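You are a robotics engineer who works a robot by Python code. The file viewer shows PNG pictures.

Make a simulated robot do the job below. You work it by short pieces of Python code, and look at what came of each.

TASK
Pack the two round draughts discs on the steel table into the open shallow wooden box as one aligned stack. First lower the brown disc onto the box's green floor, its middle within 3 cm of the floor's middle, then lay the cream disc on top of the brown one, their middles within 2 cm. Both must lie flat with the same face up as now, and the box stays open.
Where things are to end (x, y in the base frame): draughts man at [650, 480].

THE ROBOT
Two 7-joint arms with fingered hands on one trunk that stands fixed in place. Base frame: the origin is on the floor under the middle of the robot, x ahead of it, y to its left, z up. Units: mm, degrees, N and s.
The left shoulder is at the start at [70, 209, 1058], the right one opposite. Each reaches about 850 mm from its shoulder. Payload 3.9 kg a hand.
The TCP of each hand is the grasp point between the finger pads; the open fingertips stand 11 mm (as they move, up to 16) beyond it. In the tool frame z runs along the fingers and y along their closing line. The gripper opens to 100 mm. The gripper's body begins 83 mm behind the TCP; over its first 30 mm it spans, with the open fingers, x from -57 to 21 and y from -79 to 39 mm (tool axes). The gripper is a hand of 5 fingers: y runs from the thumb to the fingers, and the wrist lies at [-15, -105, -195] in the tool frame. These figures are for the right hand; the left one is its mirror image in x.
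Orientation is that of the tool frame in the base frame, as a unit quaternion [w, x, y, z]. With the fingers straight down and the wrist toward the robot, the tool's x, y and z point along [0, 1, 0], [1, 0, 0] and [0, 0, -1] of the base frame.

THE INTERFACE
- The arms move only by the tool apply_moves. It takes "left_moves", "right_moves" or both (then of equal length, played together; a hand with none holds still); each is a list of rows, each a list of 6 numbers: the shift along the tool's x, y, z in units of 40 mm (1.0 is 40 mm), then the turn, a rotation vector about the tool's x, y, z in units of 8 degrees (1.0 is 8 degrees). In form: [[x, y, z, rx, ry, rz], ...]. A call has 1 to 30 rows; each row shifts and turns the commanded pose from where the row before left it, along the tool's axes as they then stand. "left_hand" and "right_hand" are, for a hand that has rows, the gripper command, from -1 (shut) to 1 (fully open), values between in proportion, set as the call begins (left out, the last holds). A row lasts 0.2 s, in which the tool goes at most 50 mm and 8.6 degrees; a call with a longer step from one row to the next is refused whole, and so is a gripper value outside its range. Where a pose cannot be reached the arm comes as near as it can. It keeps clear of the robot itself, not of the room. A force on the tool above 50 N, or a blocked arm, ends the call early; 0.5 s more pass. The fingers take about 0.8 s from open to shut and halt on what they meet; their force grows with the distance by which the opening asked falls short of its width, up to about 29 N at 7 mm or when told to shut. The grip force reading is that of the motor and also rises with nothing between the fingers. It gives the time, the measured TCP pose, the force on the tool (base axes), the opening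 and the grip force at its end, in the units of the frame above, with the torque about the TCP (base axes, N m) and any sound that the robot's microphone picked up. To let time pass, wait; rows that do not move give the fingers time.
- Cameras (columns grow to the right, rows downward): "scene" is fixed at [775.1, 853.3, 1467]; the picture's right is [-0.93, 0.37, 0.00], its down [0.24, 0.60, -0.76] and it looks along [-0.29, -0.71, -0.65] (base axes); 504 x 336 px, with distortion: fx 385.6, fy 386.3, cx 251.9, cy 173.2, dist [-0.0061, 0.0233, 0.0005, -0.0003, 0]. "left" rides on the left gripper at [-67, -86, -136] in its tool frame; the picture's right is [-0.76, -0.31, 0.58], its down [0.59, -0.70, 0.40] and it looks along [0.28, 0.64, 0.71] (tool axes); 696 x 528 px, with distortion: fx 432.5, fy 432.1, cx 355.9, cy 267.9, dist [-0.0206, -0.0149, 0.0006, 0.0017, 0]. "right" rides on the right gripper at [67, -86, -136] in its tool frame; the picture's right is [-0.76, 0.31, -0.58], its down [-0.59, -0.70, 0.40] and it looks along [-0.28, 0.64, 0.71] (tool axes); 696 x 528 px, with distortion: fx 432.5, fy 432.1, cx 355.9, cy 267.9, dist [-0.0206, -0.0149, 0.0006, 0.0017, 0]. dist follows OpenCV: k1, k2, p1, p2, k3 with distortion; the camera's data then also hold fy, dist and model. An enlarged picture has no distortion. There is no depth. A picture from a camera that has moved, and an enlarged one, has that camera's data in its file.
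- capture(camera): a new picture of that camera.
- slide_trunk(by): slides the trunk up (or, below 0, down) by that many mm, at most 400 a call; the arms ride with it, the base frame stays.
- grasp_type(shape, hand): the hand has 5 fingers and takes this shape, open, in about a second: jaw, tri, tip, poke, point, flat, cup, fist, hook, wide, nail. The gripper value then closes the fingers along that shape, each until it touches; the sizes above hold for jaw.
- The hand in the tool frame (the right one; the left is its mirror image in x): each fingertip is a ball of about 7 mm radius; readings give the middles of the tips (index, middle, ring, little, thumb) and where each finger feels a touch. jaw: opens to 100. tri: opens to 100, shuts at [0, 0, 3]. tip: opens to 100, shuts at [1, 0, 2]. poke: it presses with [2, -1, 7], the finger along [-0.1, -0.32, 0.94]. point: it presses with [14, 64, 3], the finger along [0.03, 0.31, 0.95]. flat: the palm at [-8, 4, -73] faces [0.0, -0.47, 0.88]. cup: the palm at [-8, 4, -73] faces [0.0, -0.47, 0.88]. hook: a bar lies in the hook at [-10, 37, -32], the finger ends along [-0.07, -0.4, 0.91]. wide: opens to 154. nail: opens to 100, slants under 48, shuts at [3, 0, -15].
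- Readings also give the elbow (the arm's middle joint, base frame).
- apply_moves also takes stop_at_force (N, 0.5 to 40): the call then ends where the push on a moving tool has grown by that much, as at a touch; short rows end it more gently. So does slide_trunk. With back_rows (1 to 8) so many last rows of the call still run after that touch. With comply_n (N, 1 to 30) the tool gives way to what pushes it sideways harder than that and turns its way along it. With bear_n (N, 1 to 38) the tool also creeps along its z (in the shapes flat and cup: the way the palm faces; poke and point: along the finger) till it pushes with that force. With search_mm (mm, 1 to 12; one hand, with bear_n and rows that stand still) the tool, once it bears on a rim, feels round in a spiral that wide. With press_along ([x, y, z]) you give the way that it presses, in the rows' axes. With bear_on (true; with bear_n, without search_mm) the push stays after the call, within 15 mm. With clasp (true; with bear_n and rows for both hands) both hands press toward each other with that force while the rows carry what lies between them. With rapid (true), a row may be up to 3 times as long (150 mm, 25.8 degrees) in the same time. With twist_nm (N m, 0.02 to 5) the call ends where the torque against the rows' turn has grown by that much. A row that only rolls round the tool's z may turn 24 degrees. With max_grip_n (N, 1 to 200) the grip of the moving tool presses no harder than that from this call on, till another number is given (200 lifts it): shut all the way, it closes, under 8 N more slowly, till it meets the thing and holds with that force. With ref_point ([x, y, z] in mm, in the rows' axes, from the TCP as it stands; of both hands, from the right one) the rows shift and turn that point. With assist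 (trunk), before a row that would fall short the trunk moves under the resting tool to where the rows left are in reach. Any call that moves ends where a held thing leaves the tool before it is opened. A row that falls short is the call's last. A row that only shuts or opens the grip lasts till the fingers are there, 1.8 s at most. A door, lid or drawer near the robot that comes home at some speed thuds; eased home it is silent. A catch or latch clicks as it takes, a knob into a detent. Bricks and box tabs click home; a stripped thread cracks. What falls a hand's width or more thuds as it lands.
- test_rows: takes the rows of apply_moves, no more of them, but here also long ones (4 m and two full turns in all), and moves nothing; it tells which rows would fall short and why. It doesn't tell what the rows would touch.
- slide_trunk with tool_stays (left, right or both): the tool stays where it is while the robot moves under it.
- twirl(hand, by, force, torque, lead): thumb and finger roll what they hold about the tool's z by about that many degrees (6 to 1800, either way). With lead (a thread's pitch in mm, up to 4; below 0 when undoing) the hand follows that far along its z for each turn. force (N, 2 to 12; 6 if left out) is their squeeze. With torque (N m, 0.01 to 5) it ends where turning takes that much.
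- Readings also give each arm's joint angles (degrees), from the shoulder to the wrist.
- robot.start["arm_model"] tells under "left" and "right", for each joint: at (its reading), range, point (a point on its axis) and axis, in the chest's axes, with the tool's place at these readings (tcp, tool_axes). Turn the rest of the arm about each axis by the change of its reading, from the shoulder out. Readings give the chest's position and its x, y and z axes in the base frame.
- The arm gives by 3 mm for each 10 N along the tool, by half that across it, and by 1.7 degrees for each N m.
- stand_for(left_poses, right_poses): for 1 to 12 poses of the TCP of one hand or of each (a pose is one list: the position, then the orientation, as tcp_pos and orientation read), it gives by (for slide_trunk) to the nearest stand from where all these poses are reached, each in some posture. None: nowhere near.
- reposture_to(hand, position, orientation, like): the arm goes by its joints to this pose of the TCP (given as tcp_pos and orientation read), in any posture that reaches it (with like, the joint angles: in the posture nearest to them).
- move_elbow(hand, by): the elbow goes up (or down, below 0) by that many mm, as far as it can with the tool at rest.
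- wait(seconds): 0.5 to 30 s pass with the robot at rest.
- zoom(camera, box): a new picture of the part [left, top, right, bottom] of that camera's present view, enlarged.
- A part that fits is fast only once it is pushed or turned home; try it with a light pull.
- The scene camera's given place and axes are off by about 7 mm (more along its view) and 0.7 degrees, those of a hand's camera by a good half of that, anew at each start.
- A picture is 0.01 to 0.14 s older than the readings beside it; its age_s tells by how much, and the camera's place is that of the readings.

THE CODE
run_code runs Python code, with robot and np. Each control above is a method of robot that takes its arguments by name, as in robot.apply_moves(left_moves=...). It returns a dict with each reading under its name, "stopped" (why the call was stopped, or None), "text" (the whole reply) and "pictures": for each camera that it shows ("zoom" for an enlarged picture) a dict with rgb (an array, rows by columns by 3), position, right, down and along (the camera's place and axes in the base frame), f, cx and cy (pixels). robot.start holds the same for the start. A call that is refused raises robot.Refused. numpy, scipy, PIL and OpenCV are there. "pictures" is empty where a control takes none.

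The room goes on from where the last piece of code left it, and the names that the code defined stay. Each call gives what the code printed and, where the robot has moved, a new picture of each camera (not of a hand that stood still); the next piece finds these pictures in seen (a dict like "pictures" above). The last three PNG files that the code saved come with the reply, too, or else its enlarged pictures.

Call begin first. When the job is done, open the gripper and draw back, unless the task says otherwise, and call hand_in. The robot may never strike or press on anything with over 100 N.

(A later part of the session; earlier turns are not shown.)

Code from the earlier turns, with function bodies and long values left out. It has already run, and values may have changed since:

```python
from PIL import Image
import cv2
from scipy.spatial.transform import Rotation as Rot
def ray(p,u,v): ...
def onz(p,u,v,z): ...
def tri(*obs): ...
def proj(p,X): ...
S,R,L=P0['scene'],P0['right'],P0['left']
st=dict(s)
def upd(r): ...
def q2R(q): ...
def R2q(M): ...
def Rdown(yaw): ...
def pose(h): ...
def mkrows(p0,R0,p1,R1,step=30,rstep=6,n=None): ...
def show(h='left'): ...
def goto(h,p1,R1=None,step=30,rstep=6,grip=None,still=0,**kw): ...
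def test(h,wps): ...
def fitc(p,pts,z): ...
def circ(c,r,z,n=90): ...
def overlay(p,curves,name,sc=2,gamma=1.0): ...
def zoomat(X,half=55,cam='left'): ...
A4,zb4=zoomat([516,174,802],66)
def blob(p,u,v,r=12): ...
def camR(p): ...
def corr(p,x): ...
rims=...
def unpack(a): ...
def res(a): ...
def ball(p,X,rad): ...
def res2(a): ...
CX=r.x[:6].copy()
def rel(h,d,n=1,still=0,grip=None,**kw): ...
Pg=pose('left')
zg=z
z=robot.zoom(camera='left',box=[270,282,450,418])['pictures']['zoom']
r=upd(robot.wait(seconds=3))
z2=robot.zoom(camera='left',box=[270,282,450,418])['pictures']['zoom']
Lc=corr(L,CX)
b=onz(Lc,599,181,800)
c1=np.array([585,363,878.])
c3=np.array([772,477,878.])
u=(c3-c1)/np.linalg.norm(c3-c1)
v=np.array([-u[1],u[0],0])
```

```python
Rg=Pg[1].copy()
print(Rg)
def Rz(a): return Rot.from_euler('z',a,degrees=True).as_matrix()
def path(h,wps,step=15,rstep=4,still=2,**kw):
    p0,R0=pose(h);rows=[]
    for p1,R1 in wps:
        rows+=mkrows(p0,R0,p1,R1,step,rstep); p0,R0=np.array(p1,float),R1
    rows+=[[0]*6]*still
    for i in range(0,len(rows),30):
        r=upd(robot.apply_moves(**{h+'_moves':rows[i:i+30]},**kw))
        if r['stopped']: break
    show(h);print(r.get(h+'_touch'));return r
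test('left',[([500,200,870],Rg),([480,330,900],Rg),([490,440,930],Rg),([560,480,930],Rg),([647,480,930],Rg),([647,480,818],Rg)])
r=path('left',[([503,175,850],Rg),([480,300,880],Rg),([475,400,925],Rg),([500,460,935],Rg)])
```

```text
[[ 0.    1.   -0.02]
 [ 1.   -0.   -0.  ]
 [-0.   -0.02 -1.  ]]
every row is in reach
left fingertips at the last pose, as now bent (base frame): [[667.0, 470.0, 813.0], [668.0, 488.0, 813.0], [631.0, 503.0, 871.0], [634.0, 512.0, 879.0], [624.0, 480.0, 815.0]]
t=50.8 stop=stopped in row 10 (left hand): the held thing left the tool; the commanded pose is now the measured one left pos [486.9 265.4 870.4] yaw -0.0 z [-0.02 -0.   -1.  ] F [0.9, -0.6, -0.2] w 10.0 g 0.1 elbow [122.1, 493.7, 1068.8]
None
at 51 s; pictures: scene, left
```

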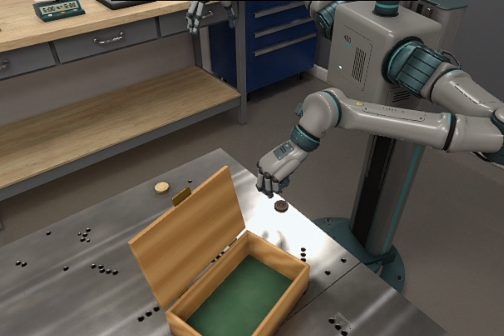

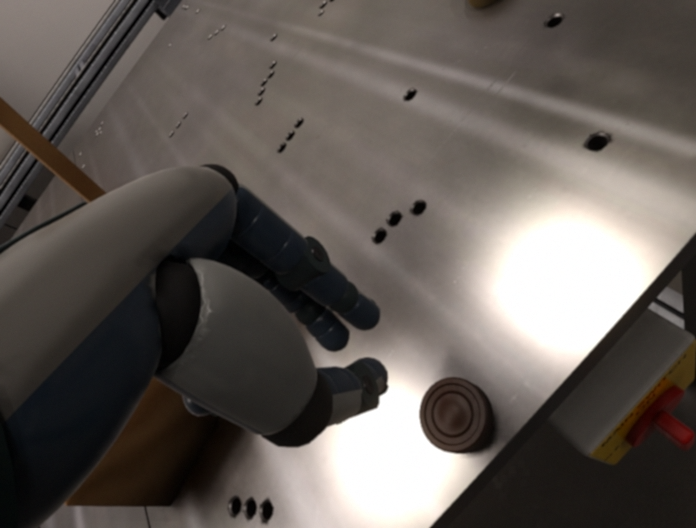

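```python
print(r['text'])
Ld=corr(seen['left'],CX)
X=onz(Ld,451,413,810);print(X)
print('edge',onz(Ld,696,236,800),onz(Ld,432,527,800))
zd=robot.zoom(camera='left',box=[396,369,516,460])['pictures']['zoom']
overlay(zd,[],'zd.png',sc=2,gamma=0.6)
```

```text
time: 50.8
left_tcp_pos: [486.9, 265.4, 870.4]
left_orientation: [-0.006, 0.707, 0.707, -0.008]
left_contact_force: [0.9, -0.6, -0.2]
left_moment: [0.02, 0.01, 0.02]
left_gripper_width: 10.0
left_grasp_force: 0.1
left_shape: tri
left_fingertips: [[-9.1, 9.9, 2.7], [9.5, 11.0, 4.5], [23.5, -16.5, -41.1], [32.6, -16.5, -50.3], [1.1, -15.3, 2.4]]
left_joint angles: [120.5, 84.9, 61.1, 129.3, -92.3, -75.8, 71.1]
left_elbow: [122.1, 493.7, 1068.8]
right_tcp_pos: [480.5, -171.2, 1098.5]
right_orientation: [0.001, 0.656, 0.755, 0.001]
right_contact_force: [0.4, -0.9, -0.2]
right_moment: [0.01, -0.01, -0.01]
right_gripper_width: 99.8
right_grasp_force: 0.1
right_shape: jaw
right_fingertips: [[6.9, 54.9, -0.2], [-11.5, 56.3, 3.6], [-27.3, 56.5, -0.1], [-42.8, 53.5, -21.0], [-0.2, -58.3, 2.6]]
right_joint angles: [154.7, 58.4, 59.6, 114.9, 77.3, 89.1, -161.8]
right_elbow: [157.0, -439.6, 1205.5]
left joints allow a turn about the tool's z of: [290.0, -140.0]
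trunk travel left (down, up): [-697.0, 143.0]
chest position: [0.8, -0.8, 1055.6]
chest axes: [[1.0, 0.0, -0.0008], [0.0, 1.0, 0.0008], [0.0008, -0.0008, 1.0]]
stopped in row 10 (left hand): the held thing left the tool; the commanded pose is now the measured one
[462.11 259.72 810.  ]
edge [475.45 127.43 800.  ] [424.76 295.94 800.  ]
at 51 s; pictures: zd.png
```

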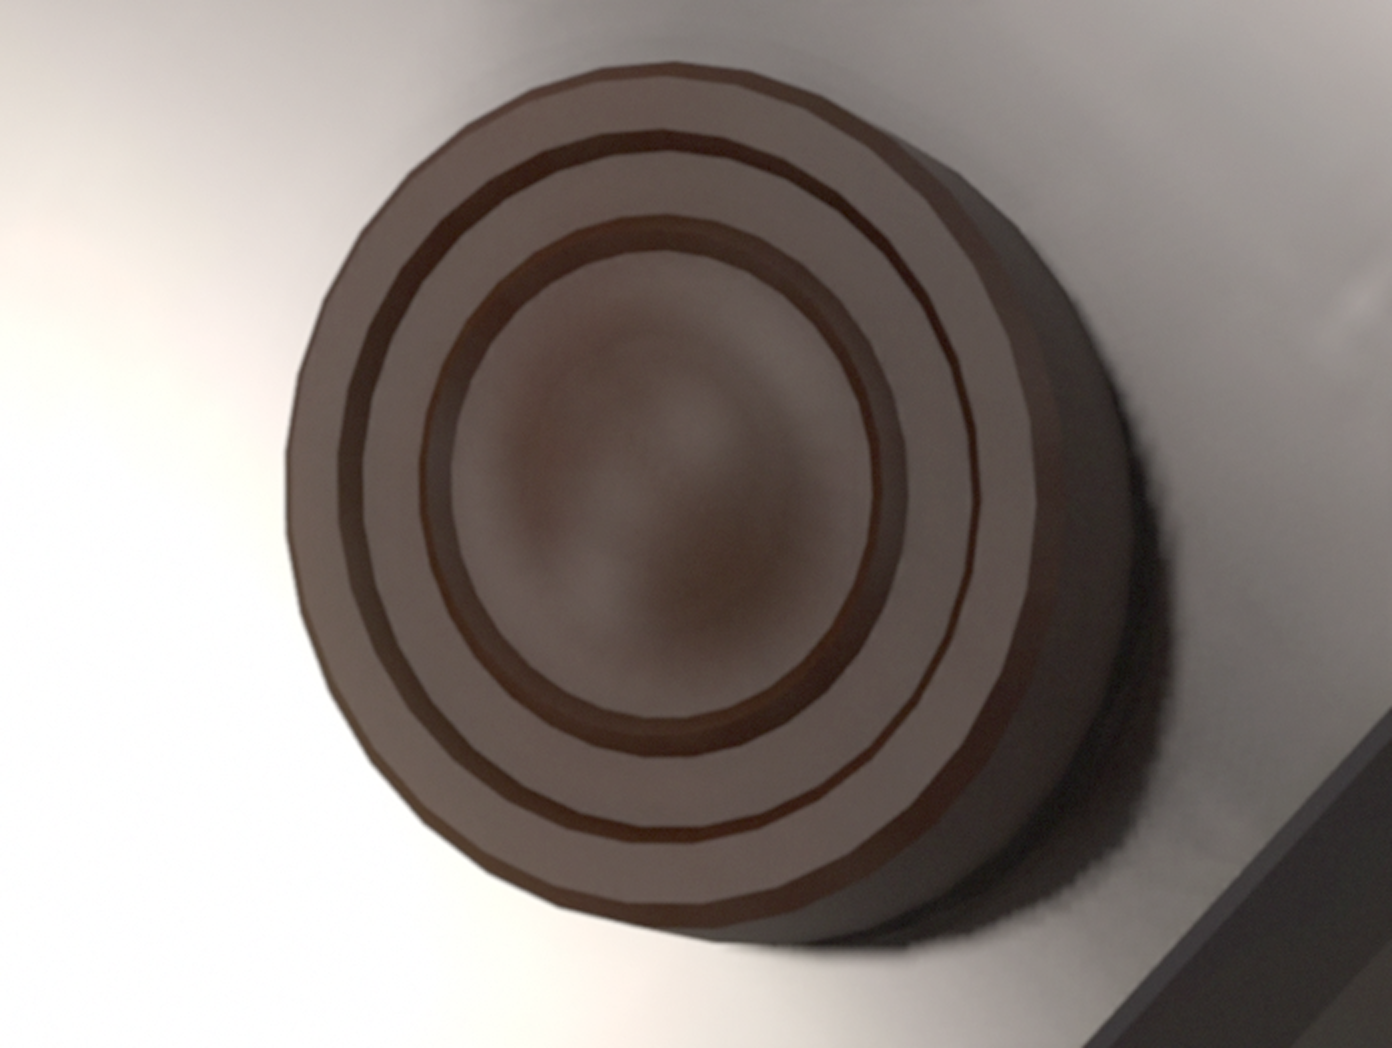

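```python
zdc=corr(zd,CX)
cd,e=fitc(zdc,[(144,240),(335,38),(517,250),(335,451),(215,405),(205,88),(470,120),(465,385)],810);print(cd,e)
def rect(p,c,z,half=20,n=440):
    g=np.linspace(-half,half,n);X,Y=np.meshgrid(g,g)
    P=np.stack([c[0]+X.ravel(),c[1]-Y.ravel(),np.full(n*n,z)],1)
    uv=proj(p,P).reshape(n,n,2).astype(np.float32)
    return cv2.remap(p['rgb'],uv[...,0],uv[...,1],cv2.INTER_LINEAR)
def enh(im):
    f=cv2.GaussianBlur(im.astype(np.float32),(0,0),1.2);n=im.shape[0]
    g=np.linspace(-20,20,n);X,Y=np.meshgrid(g,g);rr=np.hypot(X,Y);m=(rr>14.9)&(rr<16.2)
    med=np.median(f[m],0);return np.clip(128+(f/med-1)*700,0,255).astype(np.uint8)
ims=[]
for p,pts in rims+[(zd,[(144,240),(335,38),(517,250),(335,451),(215,405),(205,88),(470,120),(465,385)])]:
    q=corr(p,CX);c,_=fitc(q,pts,810);ims.append(enh(rect(q,c,810)))
ims.append(np.zeros_like(ims[0]))
Image.fromarray(np.vstack([np.hstack(ims[:3]),np.hstack(ims[3:])])).save('rect.png')
```

```text
[462.96 260.77  16.65] 0.2935344826182771
at 51 s; pictures: rect.png
```

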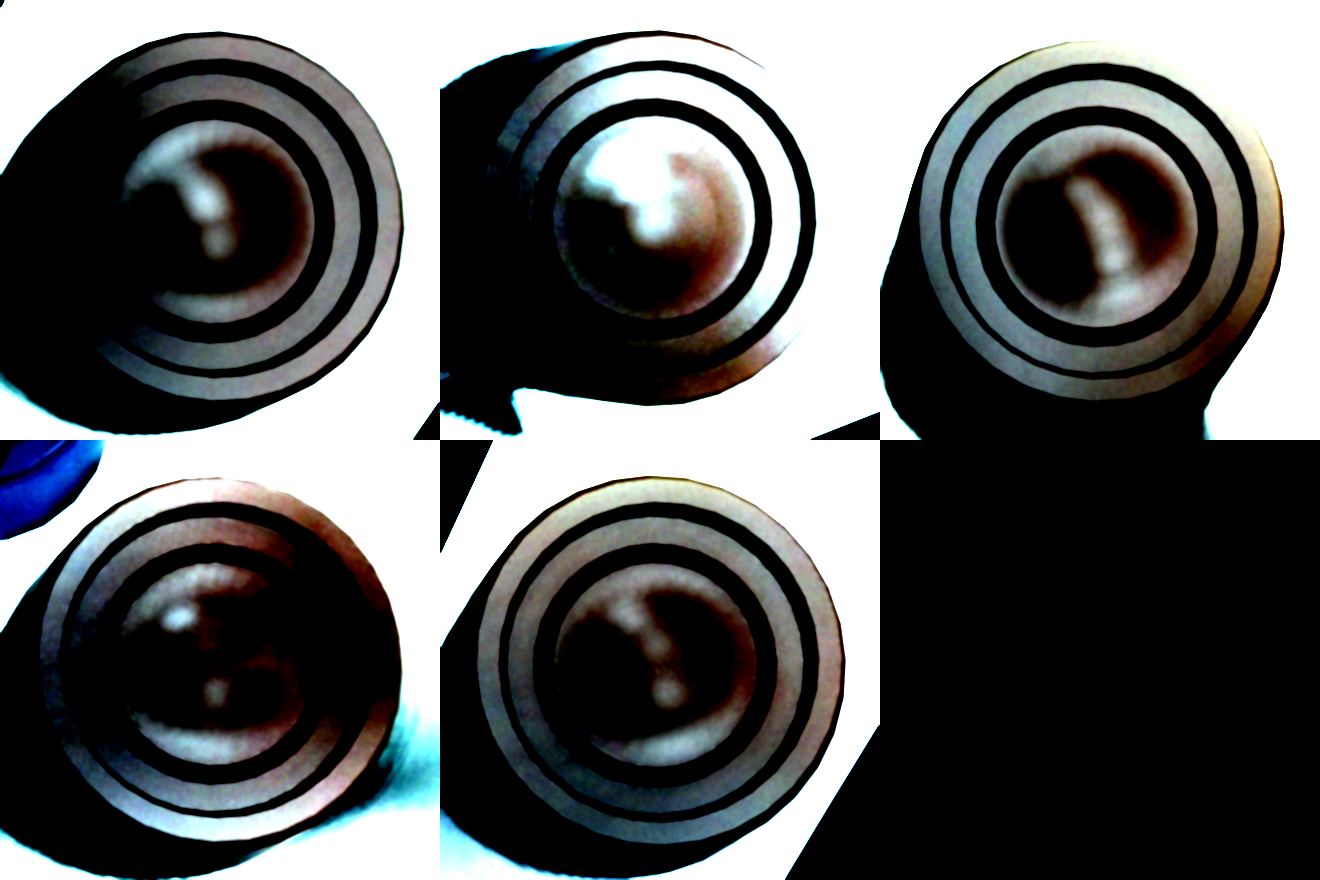

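```python
test('left',[([463,261,870],Rdown(-48)),([463,261,790],Rdown(-48))])
upd(robot.grasp_type(shape='nail',hand='left'))
Rn=Rdown(-48)
def tcp_for(c,R,z,off=(-1.5,-0.4)):
    p=np.array([c[0],c[1],0.])-R@np.array([off[0],off[1],0]);p[2]=z;return p
goto('left',tcp_for(cd,Rn,850),Rn,step=15,rstep=5,grip=-0.08,still=3,max_grip_n=200)
goto('left',tcp_for(cd,Rn,825),Rn,step=10,still=3)
print(st['left_fingertips'])
p,z=zoomat([cd[0],cd[1],815],110)
q=corr(z,CX);P_,M_=pose('left')
overlay(q,[(circ(cd,16.65,810),(0,255,0))]+[(ball(q,P_+M_@np.array(t),7),(255,0,0)) for t in np.array(st['left_fingertips'])[[0,4]]],'o.png',gamma=0.6)
```

```text
every row is in reach
left fingertips at the last pose, as now bent (base frame): [[461.0, 250.0, 789.0], [475.0, 262.0, 787.0], [470.0, 290.0, 832.0], [477.0, 296.0, 840.0], [456.0, 270.0, 788.0]]
t=54.7 stop=None left pos [464.9 261.1 851.3] yaw -48.3 z [ 0.  0. -1.] F [-0.4, 0.0, -0.8] w 46.7 g 0.1 elbow [102.0, 495.0, 1056.0]
t=56.0 stop=None left pos [463.7 259.8 824.7] yaw -48.3 z [ 0.  0. -1.] F [0.1, -0.2, 0.0] w 46.7 g 0.1 elbow [103.6, 497.9, 1052.0]
[[-1.6, 30.4, -13.6], [9.3, -10.7, -32.5], [23.5, -16.5, -41.1], [32.6, -15.8, -49.4], [-1.6, -30.0, -13.5]]
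at 56 s; pictures: scene, left, o.png
```

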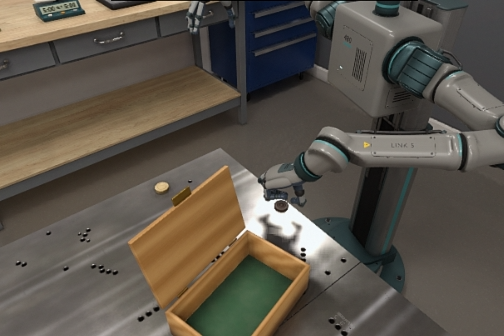

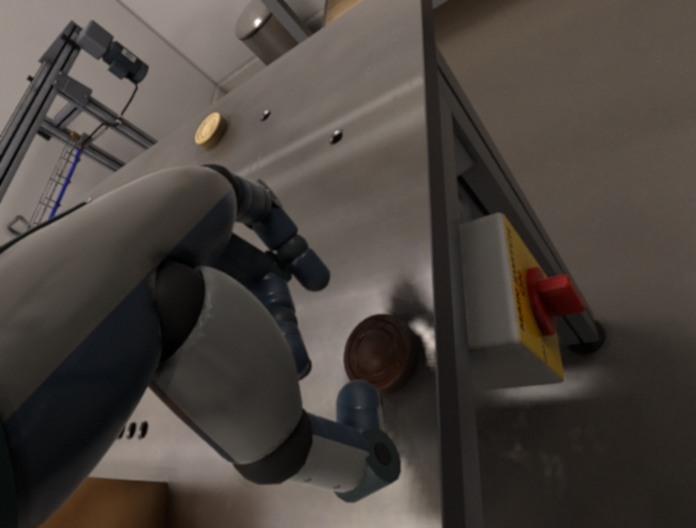

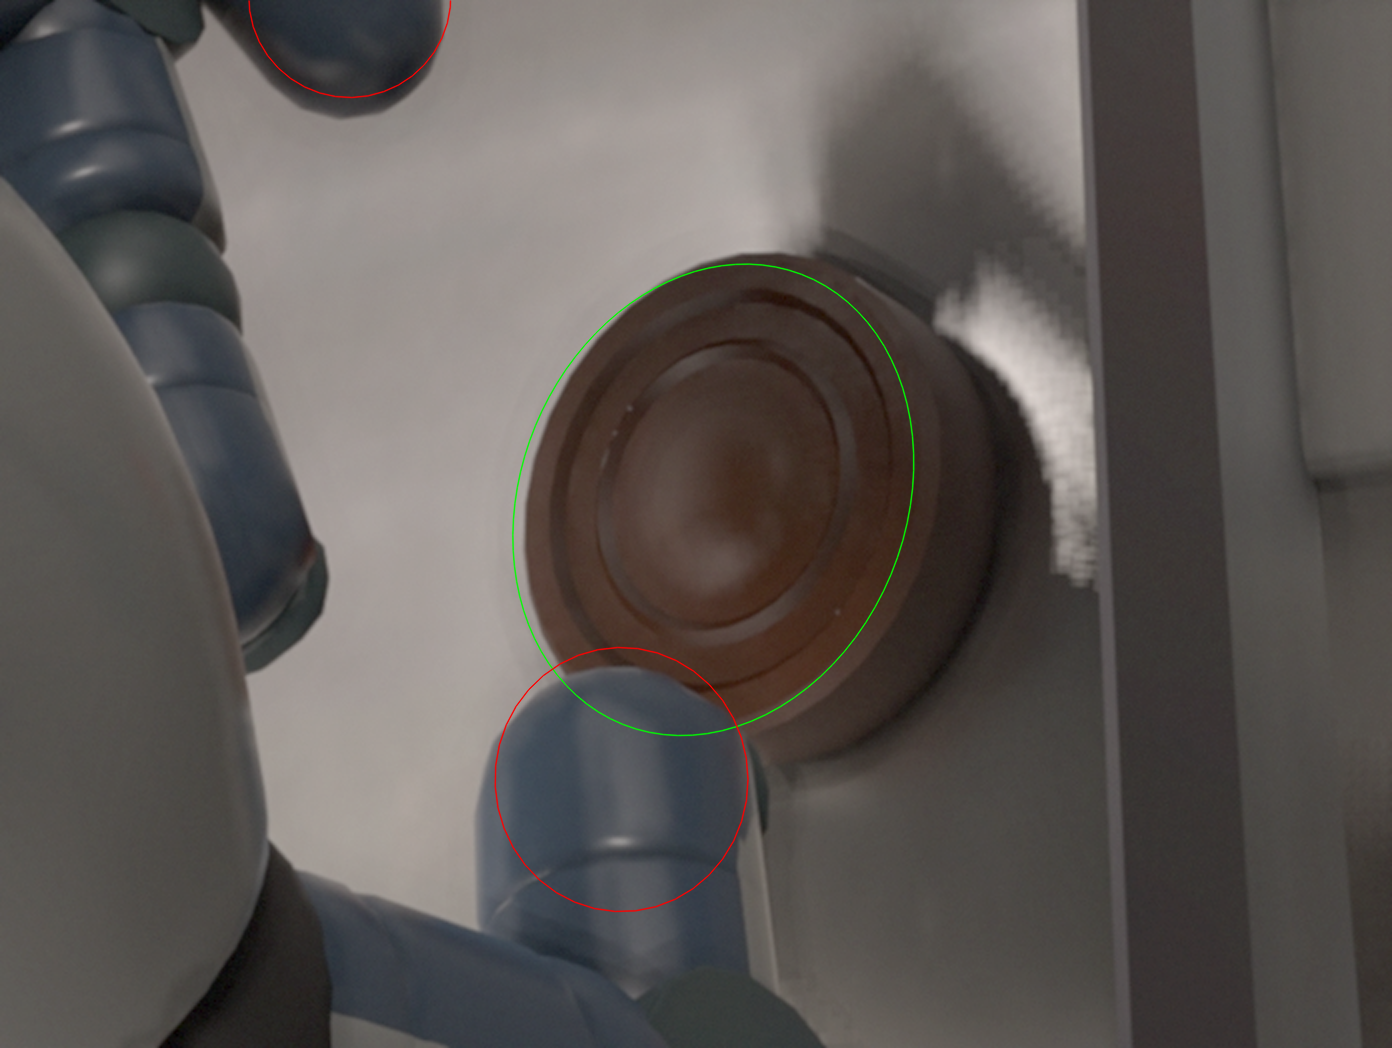

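```python
cd2,e=fitc(q,[(263,265),(380,128),(302,166),(277,335),(462,225),(430,318)],810);print(cd2,e)
cd2=(cd2*2+cd)/3
goto('left',tcp_for(cd2,Rn,808),Rn,step=6,still=3,stop_at_force=3)
goto('left',tcp_for(cd2,Rn,803),Rn,step=2,still=2,stop_at_force=2)
if not st['stopped']:
    r=rel('left',[0,0,-14],n=14,stop_at_force=2.0)
print(st['left_fingertips'],r.get('left_touch'))
p,z=zoomat([cd[0],cd[1],808],120)
overlay(corr(z,CX),[(circ(cd2,16.65,810),(0,255,0))],'o.png',gamma=0.6)
```

```text
[462.2  260.45  16.67] 0.5884687103144586
t=57.4 stop=None left pos [463.7 262.7 808.4] yaw -47.8 z [ 0.  0. -1.] F [-0.4, -0.7, -0.3] w 46.7 g 0.0 elbow [100.8, 496.2, 1055.2]
t=58.6 stop=None left pos [463.7 260.9 802.3] yaw -47.9 z [-0.   -0.01 -1.  ] F [-0.1, -0.4, 0.0] w 46.7 g 0.1 elbow [105.3, 496.2, 1052.8]
t=61.1 stop=stopped in row 10 (left hand): the force on the tool changed by as much as was asked; the commanded pose now lies on the row's line, as far along as the tool got left pos [464.3 261.1 795.1] yaw -47.9 z [-0.   -0.01 -1.  ] F [-0.3, 0.3, 0.7] w 46.7 g 0.1 elbow [107.5, 495.5, 1053.7]
[[-1.6, 30.4, -13.6], [9.3, -10.7, -32.5], [23.5, -16.5, -41.1], [32.6, -15.8, -49.4], [-1.6, -30.0, -13.5]] [None, None, None, None, [1.6, -24.8, -5.1]]
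at 61 s; pictures: scene, left, o.png
```

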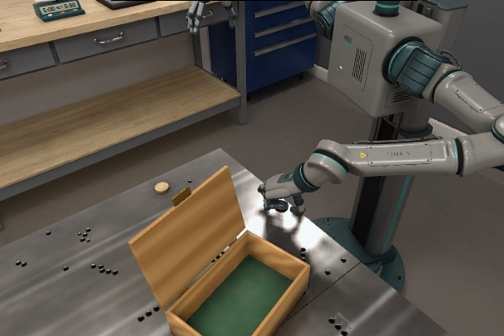

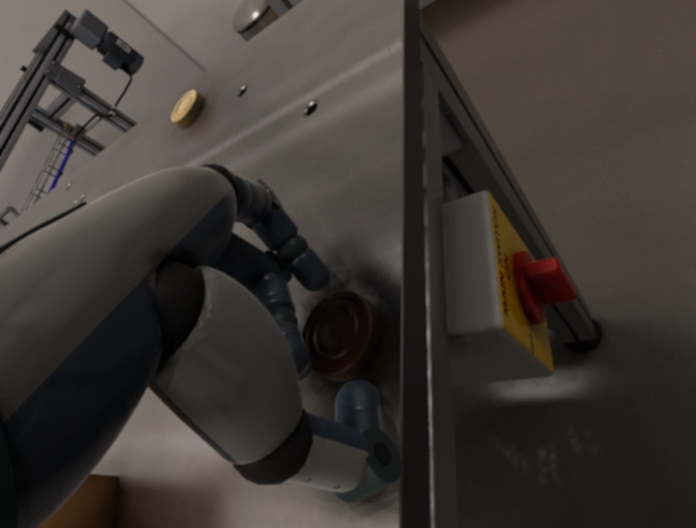

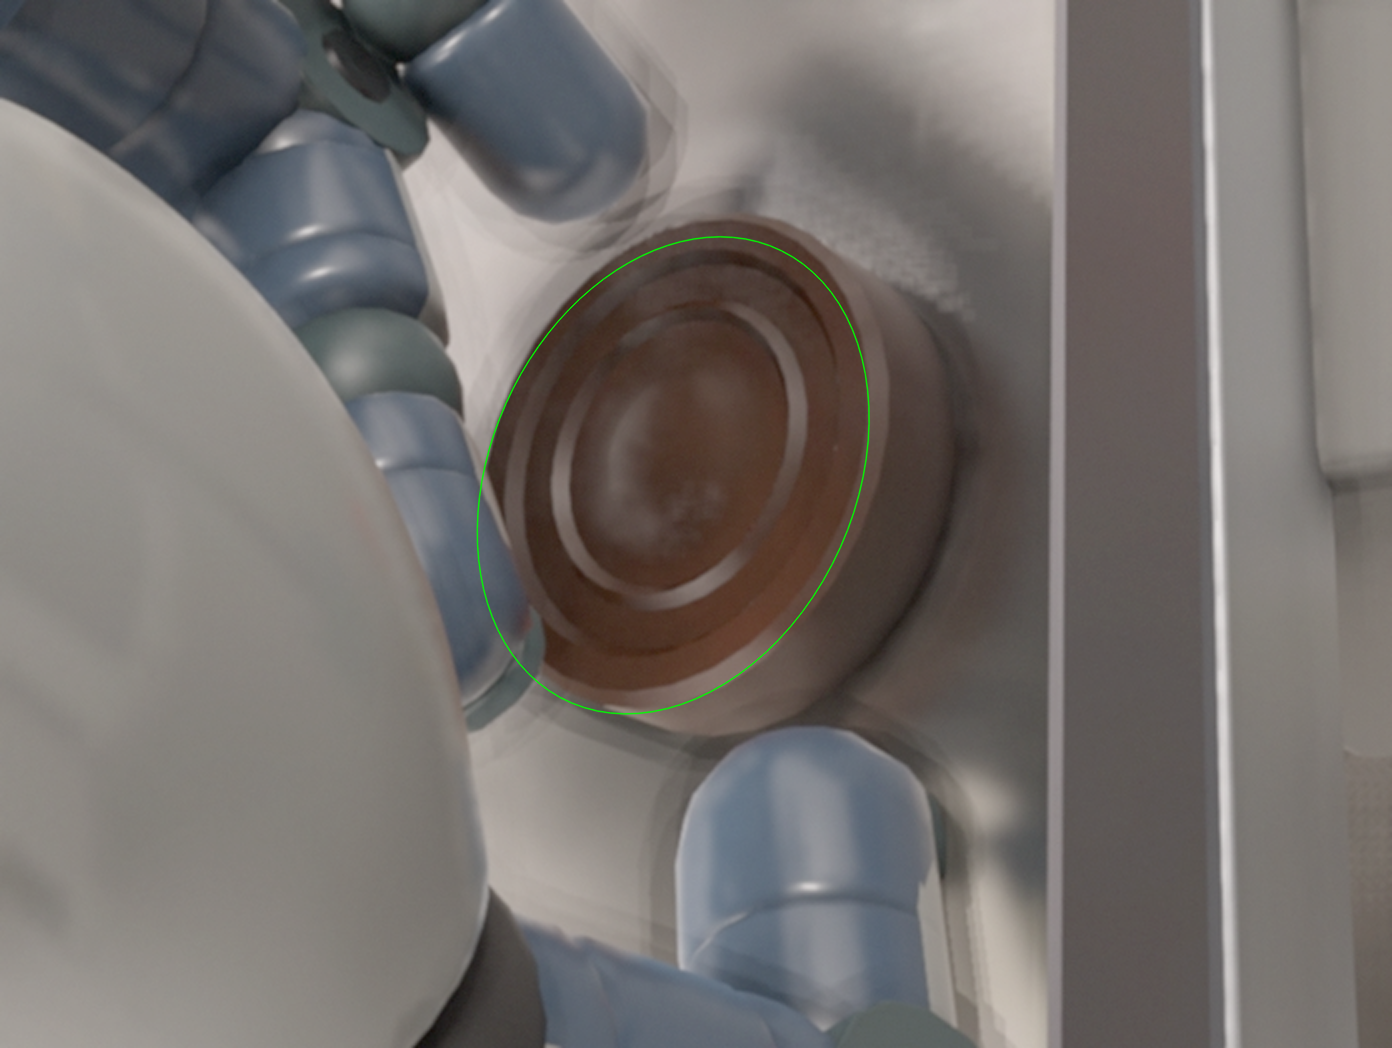

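```python
r=upd(robot.apply_moves(left_moves=[[0]*6]*6,bear_n=3));show();print(r.get('left_touch'),r['left_fingertips'])
r=upd(robot.apply_moves(left_moves=[[0]*6]*8,left_hand=-1,max_grip_n=5,bear_n=3));show();print(r.get('left_touch'),r['left_fingertips'])
BOX=[240,255,460,421]
def zhand(): return robot.zoom(camera='left',box=BOX)['pictures']['zoom']
def side(name,*zs): Image.fromarray(np.hstack([(255*(t['rgb']/255.)**0.6).astype(np.uint8) for t in zs])).save(name)
zg=zhand();Pg=pose('left');side('g.png',zg)
```

```text
t=62.5 stop=None left pos [464.3 261.2 794.8] yaw -47.9 z [-0. -0. -1.] F [0.3, 1.7, 2.3] w 46.1 g 0.1 elbow [107.5, 495.5, 1053.7]
[None, None, None, None, [2.2, -24.1, -5.1]] [[-1.6, 30.4, -13.6], [9.3, -10.7, -32.5], [23.5, -16.5, -41.1], [32.6, -15.8, -49.4], [-1.6, -30.0, -13.5]]
t=65.5 stop=None left pos [464.3 260.2 795.1] yaw -47.9 z [-0.   -0.01 -1.  ] F [-1.0, 0.3, 2.3] w 30.8 g 5.0 elbow [107.5, 495.5, 1053.7]
[[-2.9, 18.8, -11.1], None, None, None, [-3.0, -16.8, -12.6]] [[-1.9, 22.0, -14.5], [9.1, -15.6, -44.1], [23.2, -19.4, -51.8], [31.9, -17.0, -60.1], [-1.9, -23.3, -14.5]]
at 66 s; pictures: scene, left, g.png
```

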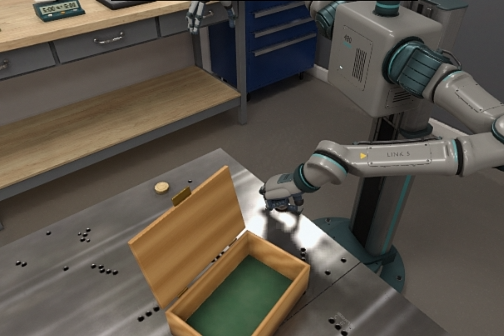

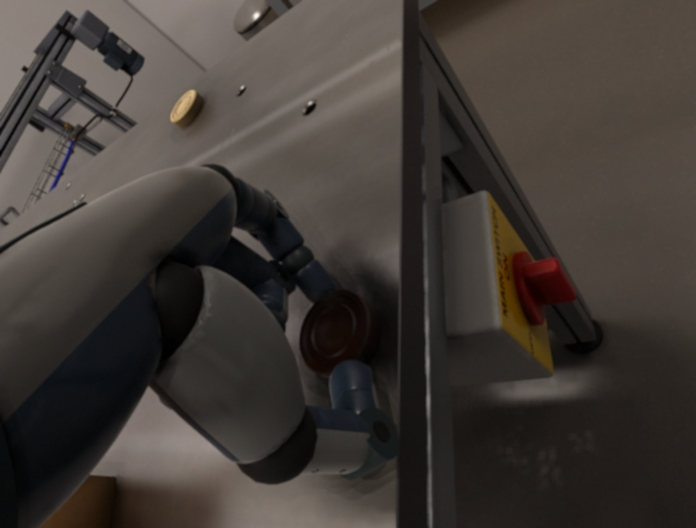

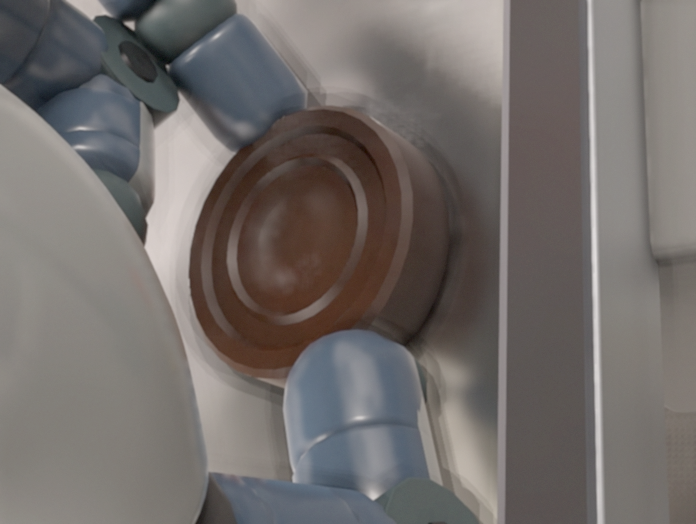

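```python
r=rel('left',[0,0,5],n=2,still=2);print(r.get('left_touch'),r['left_fingertips'])
z1=zhand()
if not r['stopped']:
    r=rel('left',[40,5,0],n=6,still=2);print(r.get('left_touch'),r['left_fingertips'])
z2=zhand();side('g.png',z1,z2)
```

```text
t=66.4 stop=None left pos [464.2 259.7 797.9] yaw -47.9 z [-0.   -0.01 -1.  ] F [-0.7, 0.2, -0.2] w 30.4 g 5.2 elbow [105.9, 495.9, 1053.6]
[[-1.7, 17.9, -13.7], None, None, None, [-3.3, -16.9, -12.7]] [[-2.3, 22.3, -13.8], [9.1, -15.6, -44.1], [23.2, -19.4, -51.8], [31.9, -17.0, -60.1], [-1.9, -23.3, -14.5]]
t=68.1 stop=None left pos [505.1 266.4 797.6] yaw -47.9 z [-0.   -0.01 -1.  ] F [-0.2, -0.8, 0.1] w 30.4 g 4.7 elbow [144.0, 485.7, 1069.5]
[[-2.0, 17.6, -14.2], None, None, None, [-3.2, -16.8, -12.9]] [[-2.3, 22.3, -13.8], [9.1, -15.6, -44.1], [23.2, -19.4, -51.8], [31.9, -17.0, -60.1], [-1.9, -23.3, -14.5]]
at 68 s; pictures: scene, left, g.png
```

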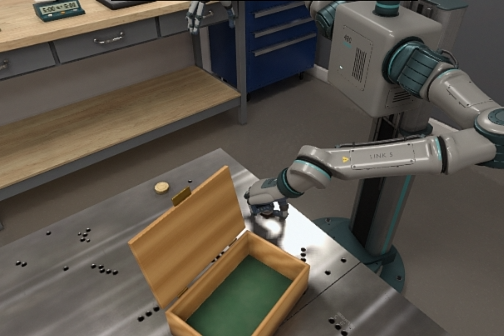

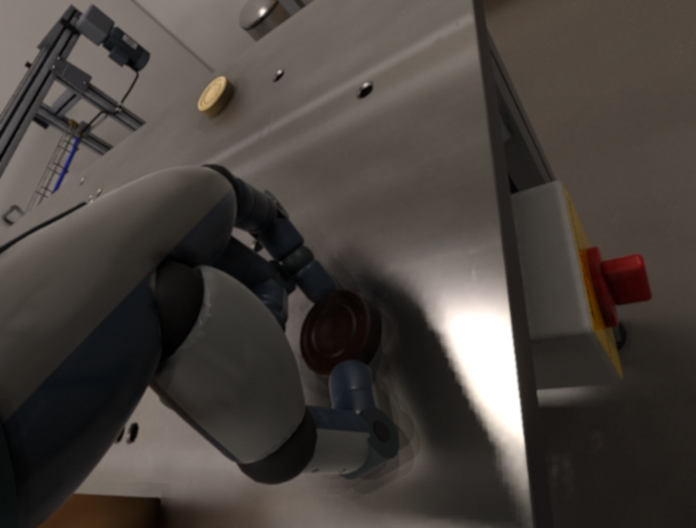

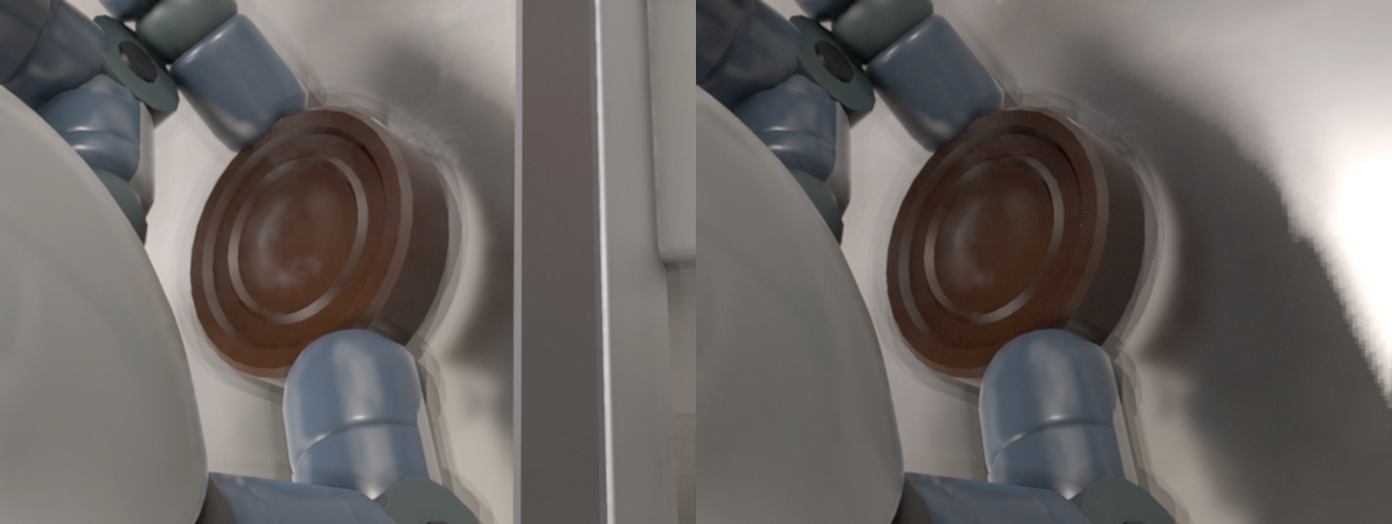

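```python
r=path('left',[([505,266,803],Rn),([500,200,803],Rdown(-25)),([510,270,803],Rdown(-25)),([520,190,803],Rdown(0)),([515,260,803],Rdown(0)),([520,190,803],Rdown(0)),([515,250,803],Rdown(0))],step=20,rstep=6)
print(r['left_fingertips'])
z3=zhand();side('g.png',z2,z3)
```

```text
t=73.9 stop=None left pos [511.8 249.1 803.8] yaw -0.2 z [ 0.01  0.   -1.  ] F [0.3, -0.4, -0.8] w 30.5 g 5.0 elbow [162.8, 480.6, 1083.9]
[[-2.1, 17.7, -14.3], None, None, None, [-2.4, -16.3, -13.2]]
[[-1.8, 21.5, -13.1], [10.1, -17.0, -46.4], [22.5, -17.5, -52.9], [31.9, -17.0, -60.1], [-1.3, -22.7, -15.1]]
at 74 s; pictures: scene, left, g.png
```

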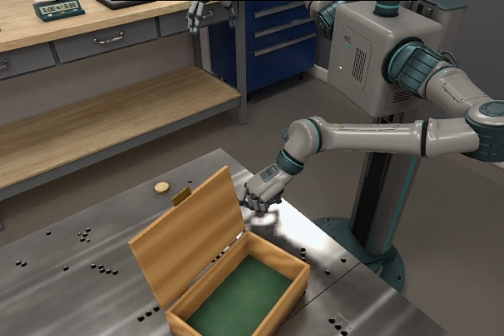

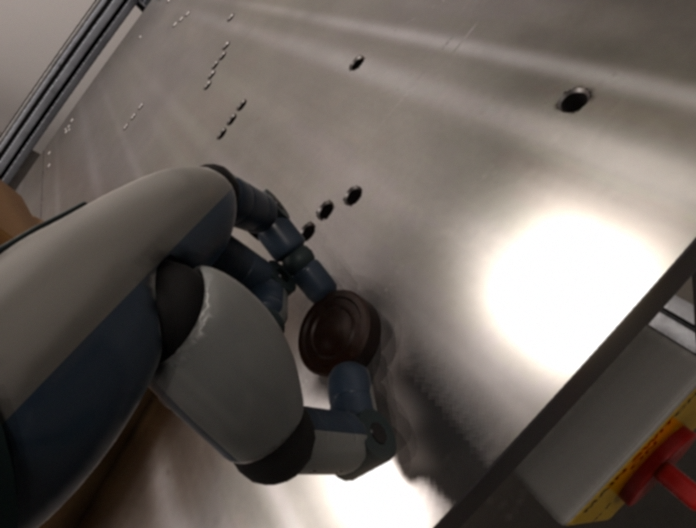

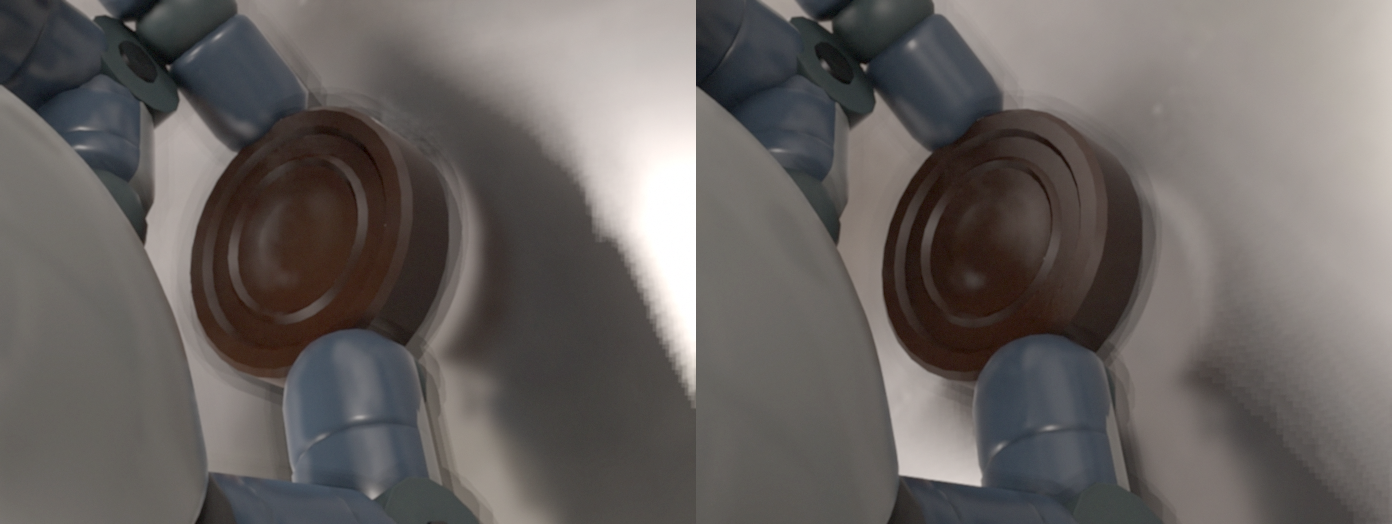

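```python
r=path('left',[([520,190,810],Rdown(0)),([505,280,803],Rdown(0)),([520,190,815],Rdown(0)),([505,280,803],Rdown(0)),([520,190,810],Rdown(0)),([510,250,803],Rdown(0))],step=20,rstep=6)
print(r['left_fingertips'])
z4=zhand();side('g.png',z3,z4)
def anag(name,a,b,sc=2):
    def gm(t):
        g=cv2.GaussianBlur(t['rgb'].astype(np.float32).mean(2),(0,0),1.0)
        l=np.log(g+5);e=np.hypot(cv2.Sobel(l,cv2.CV_32F,1,0),cv2.Sobel(l,cv2.CV_32F,0,1));return np.clip(e*400,0,255)
    A,B=gm(a),gm(b);im=np.stack([A,B,B],2).astype(np.uint8)
    Image.fromarray(cv2.resize(im,None,fx=sc,fy=sc)).save(name)
anag('an.png',z3,z4)
```

```text
t=79.8 stop=None left pos [512.3 251.3 801.9] yaw -0.0 z [-0. -0. -1.] F [-0.1, -0.1, 0.5] w 30.3 g 4.7 elbow [161.2, 483.9, 1085.4]
[[-1.8, 17.3, -14.2], None, None, None, [-3.6, -17.1, -12.4]]
[[-1.8, 21.5, -13.1], [10.1, -17.0, -46.4], [22.9, -18.3, -52.7], [32.1, -16.7, -60.5], [-1.4, -23.3, -15.3]]
at 80 s; pictures: scene, g.png, an.png
```

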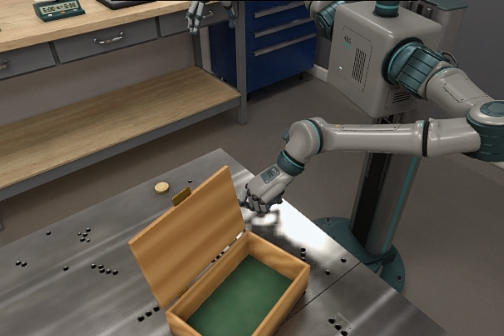

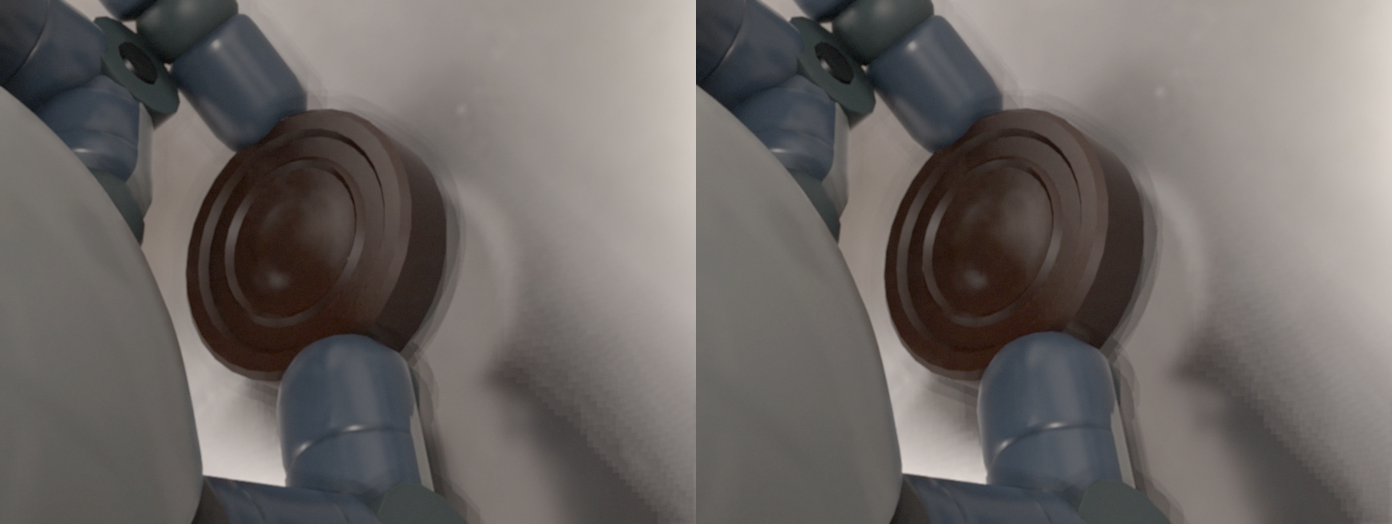

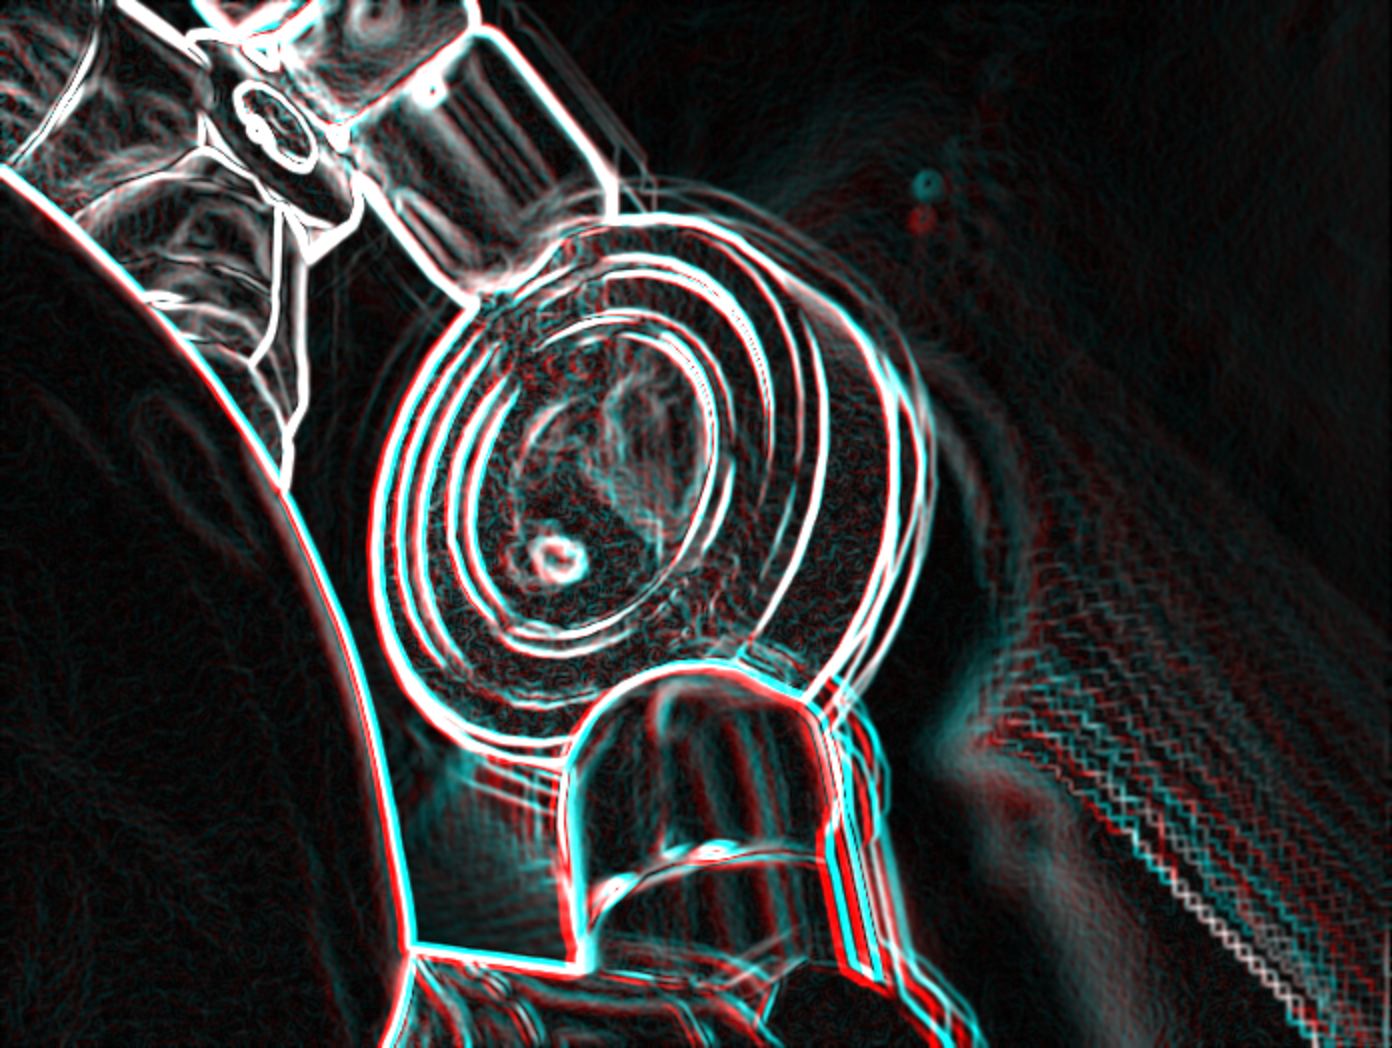

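```python
def lookR(cam,tgt,roll=0):
    d=np.array(tgt,float)-cam;d/=np.linalg.norm(d)
    left=np.cross([0,0,1],d);left/=np.linalg.norm(left);up=np.cross(d,left)
    dt=np.array([0.081,0.596,0.80]);dt/=np.linalg.norm(dt)
    lt=np.array([1,0,0])-dt[0]*dt;lt/=np.linalg.norm(lt);ut=np.cross(dt,lt)
    M=Rot.from_rotvec(np.radians(roll)*d).as_matrix()@np.stack([d,left,up],1)@np.stack([dt,lt,ut],1).T
    return np.array(cam)-M@np.array([67,-86,-136.]),M
print(st['right_joint angles'])
for roll in (0,45,90,-45):
    p,M=lookR(np.array([215,-140,720.]),[500,250,840],roll)
    print(roll,p,R2q(M))
    print(robot.stand_for(right_poses=[list(map(float,p))+R2q(M)]).get('text'))
    test('right',[([380,-260,1050],Rdown(8)),([p[0],p[1]-150,930],M),(p,M)])
```

```text
[154.7, 58.3, 59.7, 114.6, 77.5, 89.2, -162.0]
0 [369.61 -63.62 745.32] [0.18470567574298183, 0.29441905430119986, 0.7790164239143867, 0.5218569201269215]
by: 0.0
right hand would fall short: row 1, 2, 3, 4, 5, 6, 7 (row 1: joint 1, 7 at its end (1 is at the shoulder); short by 35.0 mm and 0.0 degrees; another posture of the arm reaches the last pose; with assist the robot looks for a place from which the rows are in reach)
right fingertips at the last pose, as now bent (base frame): [[379.0, -45.0, 795.0], [395.0, -53.0, 795.0], [405.0, -67.0, 796.0], [403.0, -93.0, 800.0], [355.0, -79.0, 690.0]]
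45 [351.25 -34.43 694.08] [-0.17561524168644377, 0.3970906081372137, 0.687913870736368, 0.5815950844575091]
by: 0.0
right hand would fall short: row 1, 2, 3, 4, 5, 6, 7 (row 1: joint 1, 7 at its end (1 is at the shoulder); short by 35.0 mm and 0.0 degrees; another posture of the arm reaches the last pose; with assist the robot looks for a place from which the rows are in reach)
right fingertips at the last pose, as now bent (base frame): [[388.0, -33.0, 734.0], [401.0, -35.0, 722.0], [410.0, -45.0, 711.0], [412.0, -70.0, 703.0], [307.0, -34.0, 654.0]]
90 [304.89   3.83 679.84] [-0.5092003305252385, 0.43930871651966347, 0.4920826666935042, 0.5527906693520102]
by: 0.0
right hand would fall short: row 1, 2, 3, 4, 5, 6, 7 (row 1: joint 1, 7 at its end (1 is at the shoulder); short by 35.0 mm and 0.0 degrees; another posture of the arm reaches the last pose; with assist the robot looks for a place from which the rows are in reach)
right fingertips at the last pose, as now bent (base frame): [[358.0, 1.0, 690.0], [361.0, 8.0, 674.0], [363.0, 6.0, 656.0], [361.0, -13.0, 639.0], [246.0, 5.0, 673.0]]
-45 [349.23 -66.64 803.56] [0.5169068284016587, 0.1469248683632016, 0.7515207883529079, 0.3826707703517712]
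by: 0.0
right hand would fall short: row 1, 2, 3, 4, 5, 6, 7 (row 1: joint 1, 7 at its end (1 is at the shoulder); short by 35.0 mm and 0.0 degrees; another posture of the arm reaches the last pose; with assist the robot looks for a place from which the rows are in reach)
right fingertips at the last pose, as now bent (base frame): [[336.0, -28.0, 838.0], [347.0, -35.0, 851.0], [350.0, -47.0, 863.0], [339.0, -68.0, 873.0], [361.0, -106.0, 760.0]]
at 80 s; pictures: scene
```

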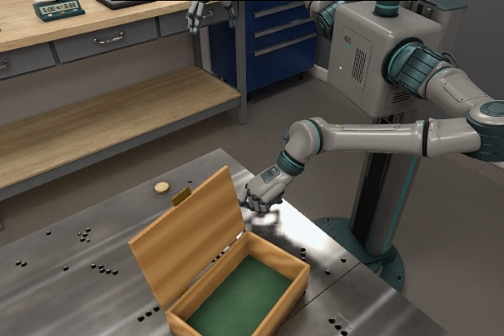

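```python
goto('left',[500,250,815],Rdown(0),step=6,still=1)
pR,MR=lookR(np.array([215,-140,720.]),[500,250,840],0)
try:
    r=upd(robot.reposture_to(hand='right',position=[450,-260,1050],orientation=R2q(MR),like=[30,40,0,100,0,0,0]))
    show('right');show('left');print(st['right_joint angles'],r.get('left_touch'))
    test('right',[([380,-220,900],MR),([pR[0],-160,pR[2]],MR),(pR,MR)])
except robot.Refused as e: print('refused',e)
```

```text
t=81.2 stop=None left pos [500.6 248.9 816.5] yaw 0.2 z [-0.  0. -1.] F [0.1, -0.9, -0.3] w 30.3 g 4.6 elbow [152.0, 482.9, 1080.4]
t=84.6 stop=None right pos [ 449.8 -260.3 1050.3] yaw 46.9 z [ 0.6   0.7  -0.39] F [-0.5, 0.7, 0.3] w 99.8 g 0.0 elbow [-13.5, -484.3, 1075.9]
t=84.6 stop=None left pos [500.6 249.  816.5] yaw 0.2 z [-0.  0. -1.] F [0.2, -0.4, 0.3] w 30.2 g 5.0 elbow [151.2, 485.9, 1079.8]
[76.2, 113.4, 96.1, 126.5, 45.7, -48.9, -106.7] [[-1.9, 17.3, -14.5], None, None, None, [-3.8, -16.3, -14.3]]
every row is in reach
right fingertips at the last pose, as now bent (base frame): [[378.0, -43.0, 797.0], [394.0, -51.0, 797.0], [405.0, -65.0, 798.0], [403.0, -90.0, 803.0], [355.0, -77.0, 691.0]]
at 85 s; pictures: scene, right, left
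```

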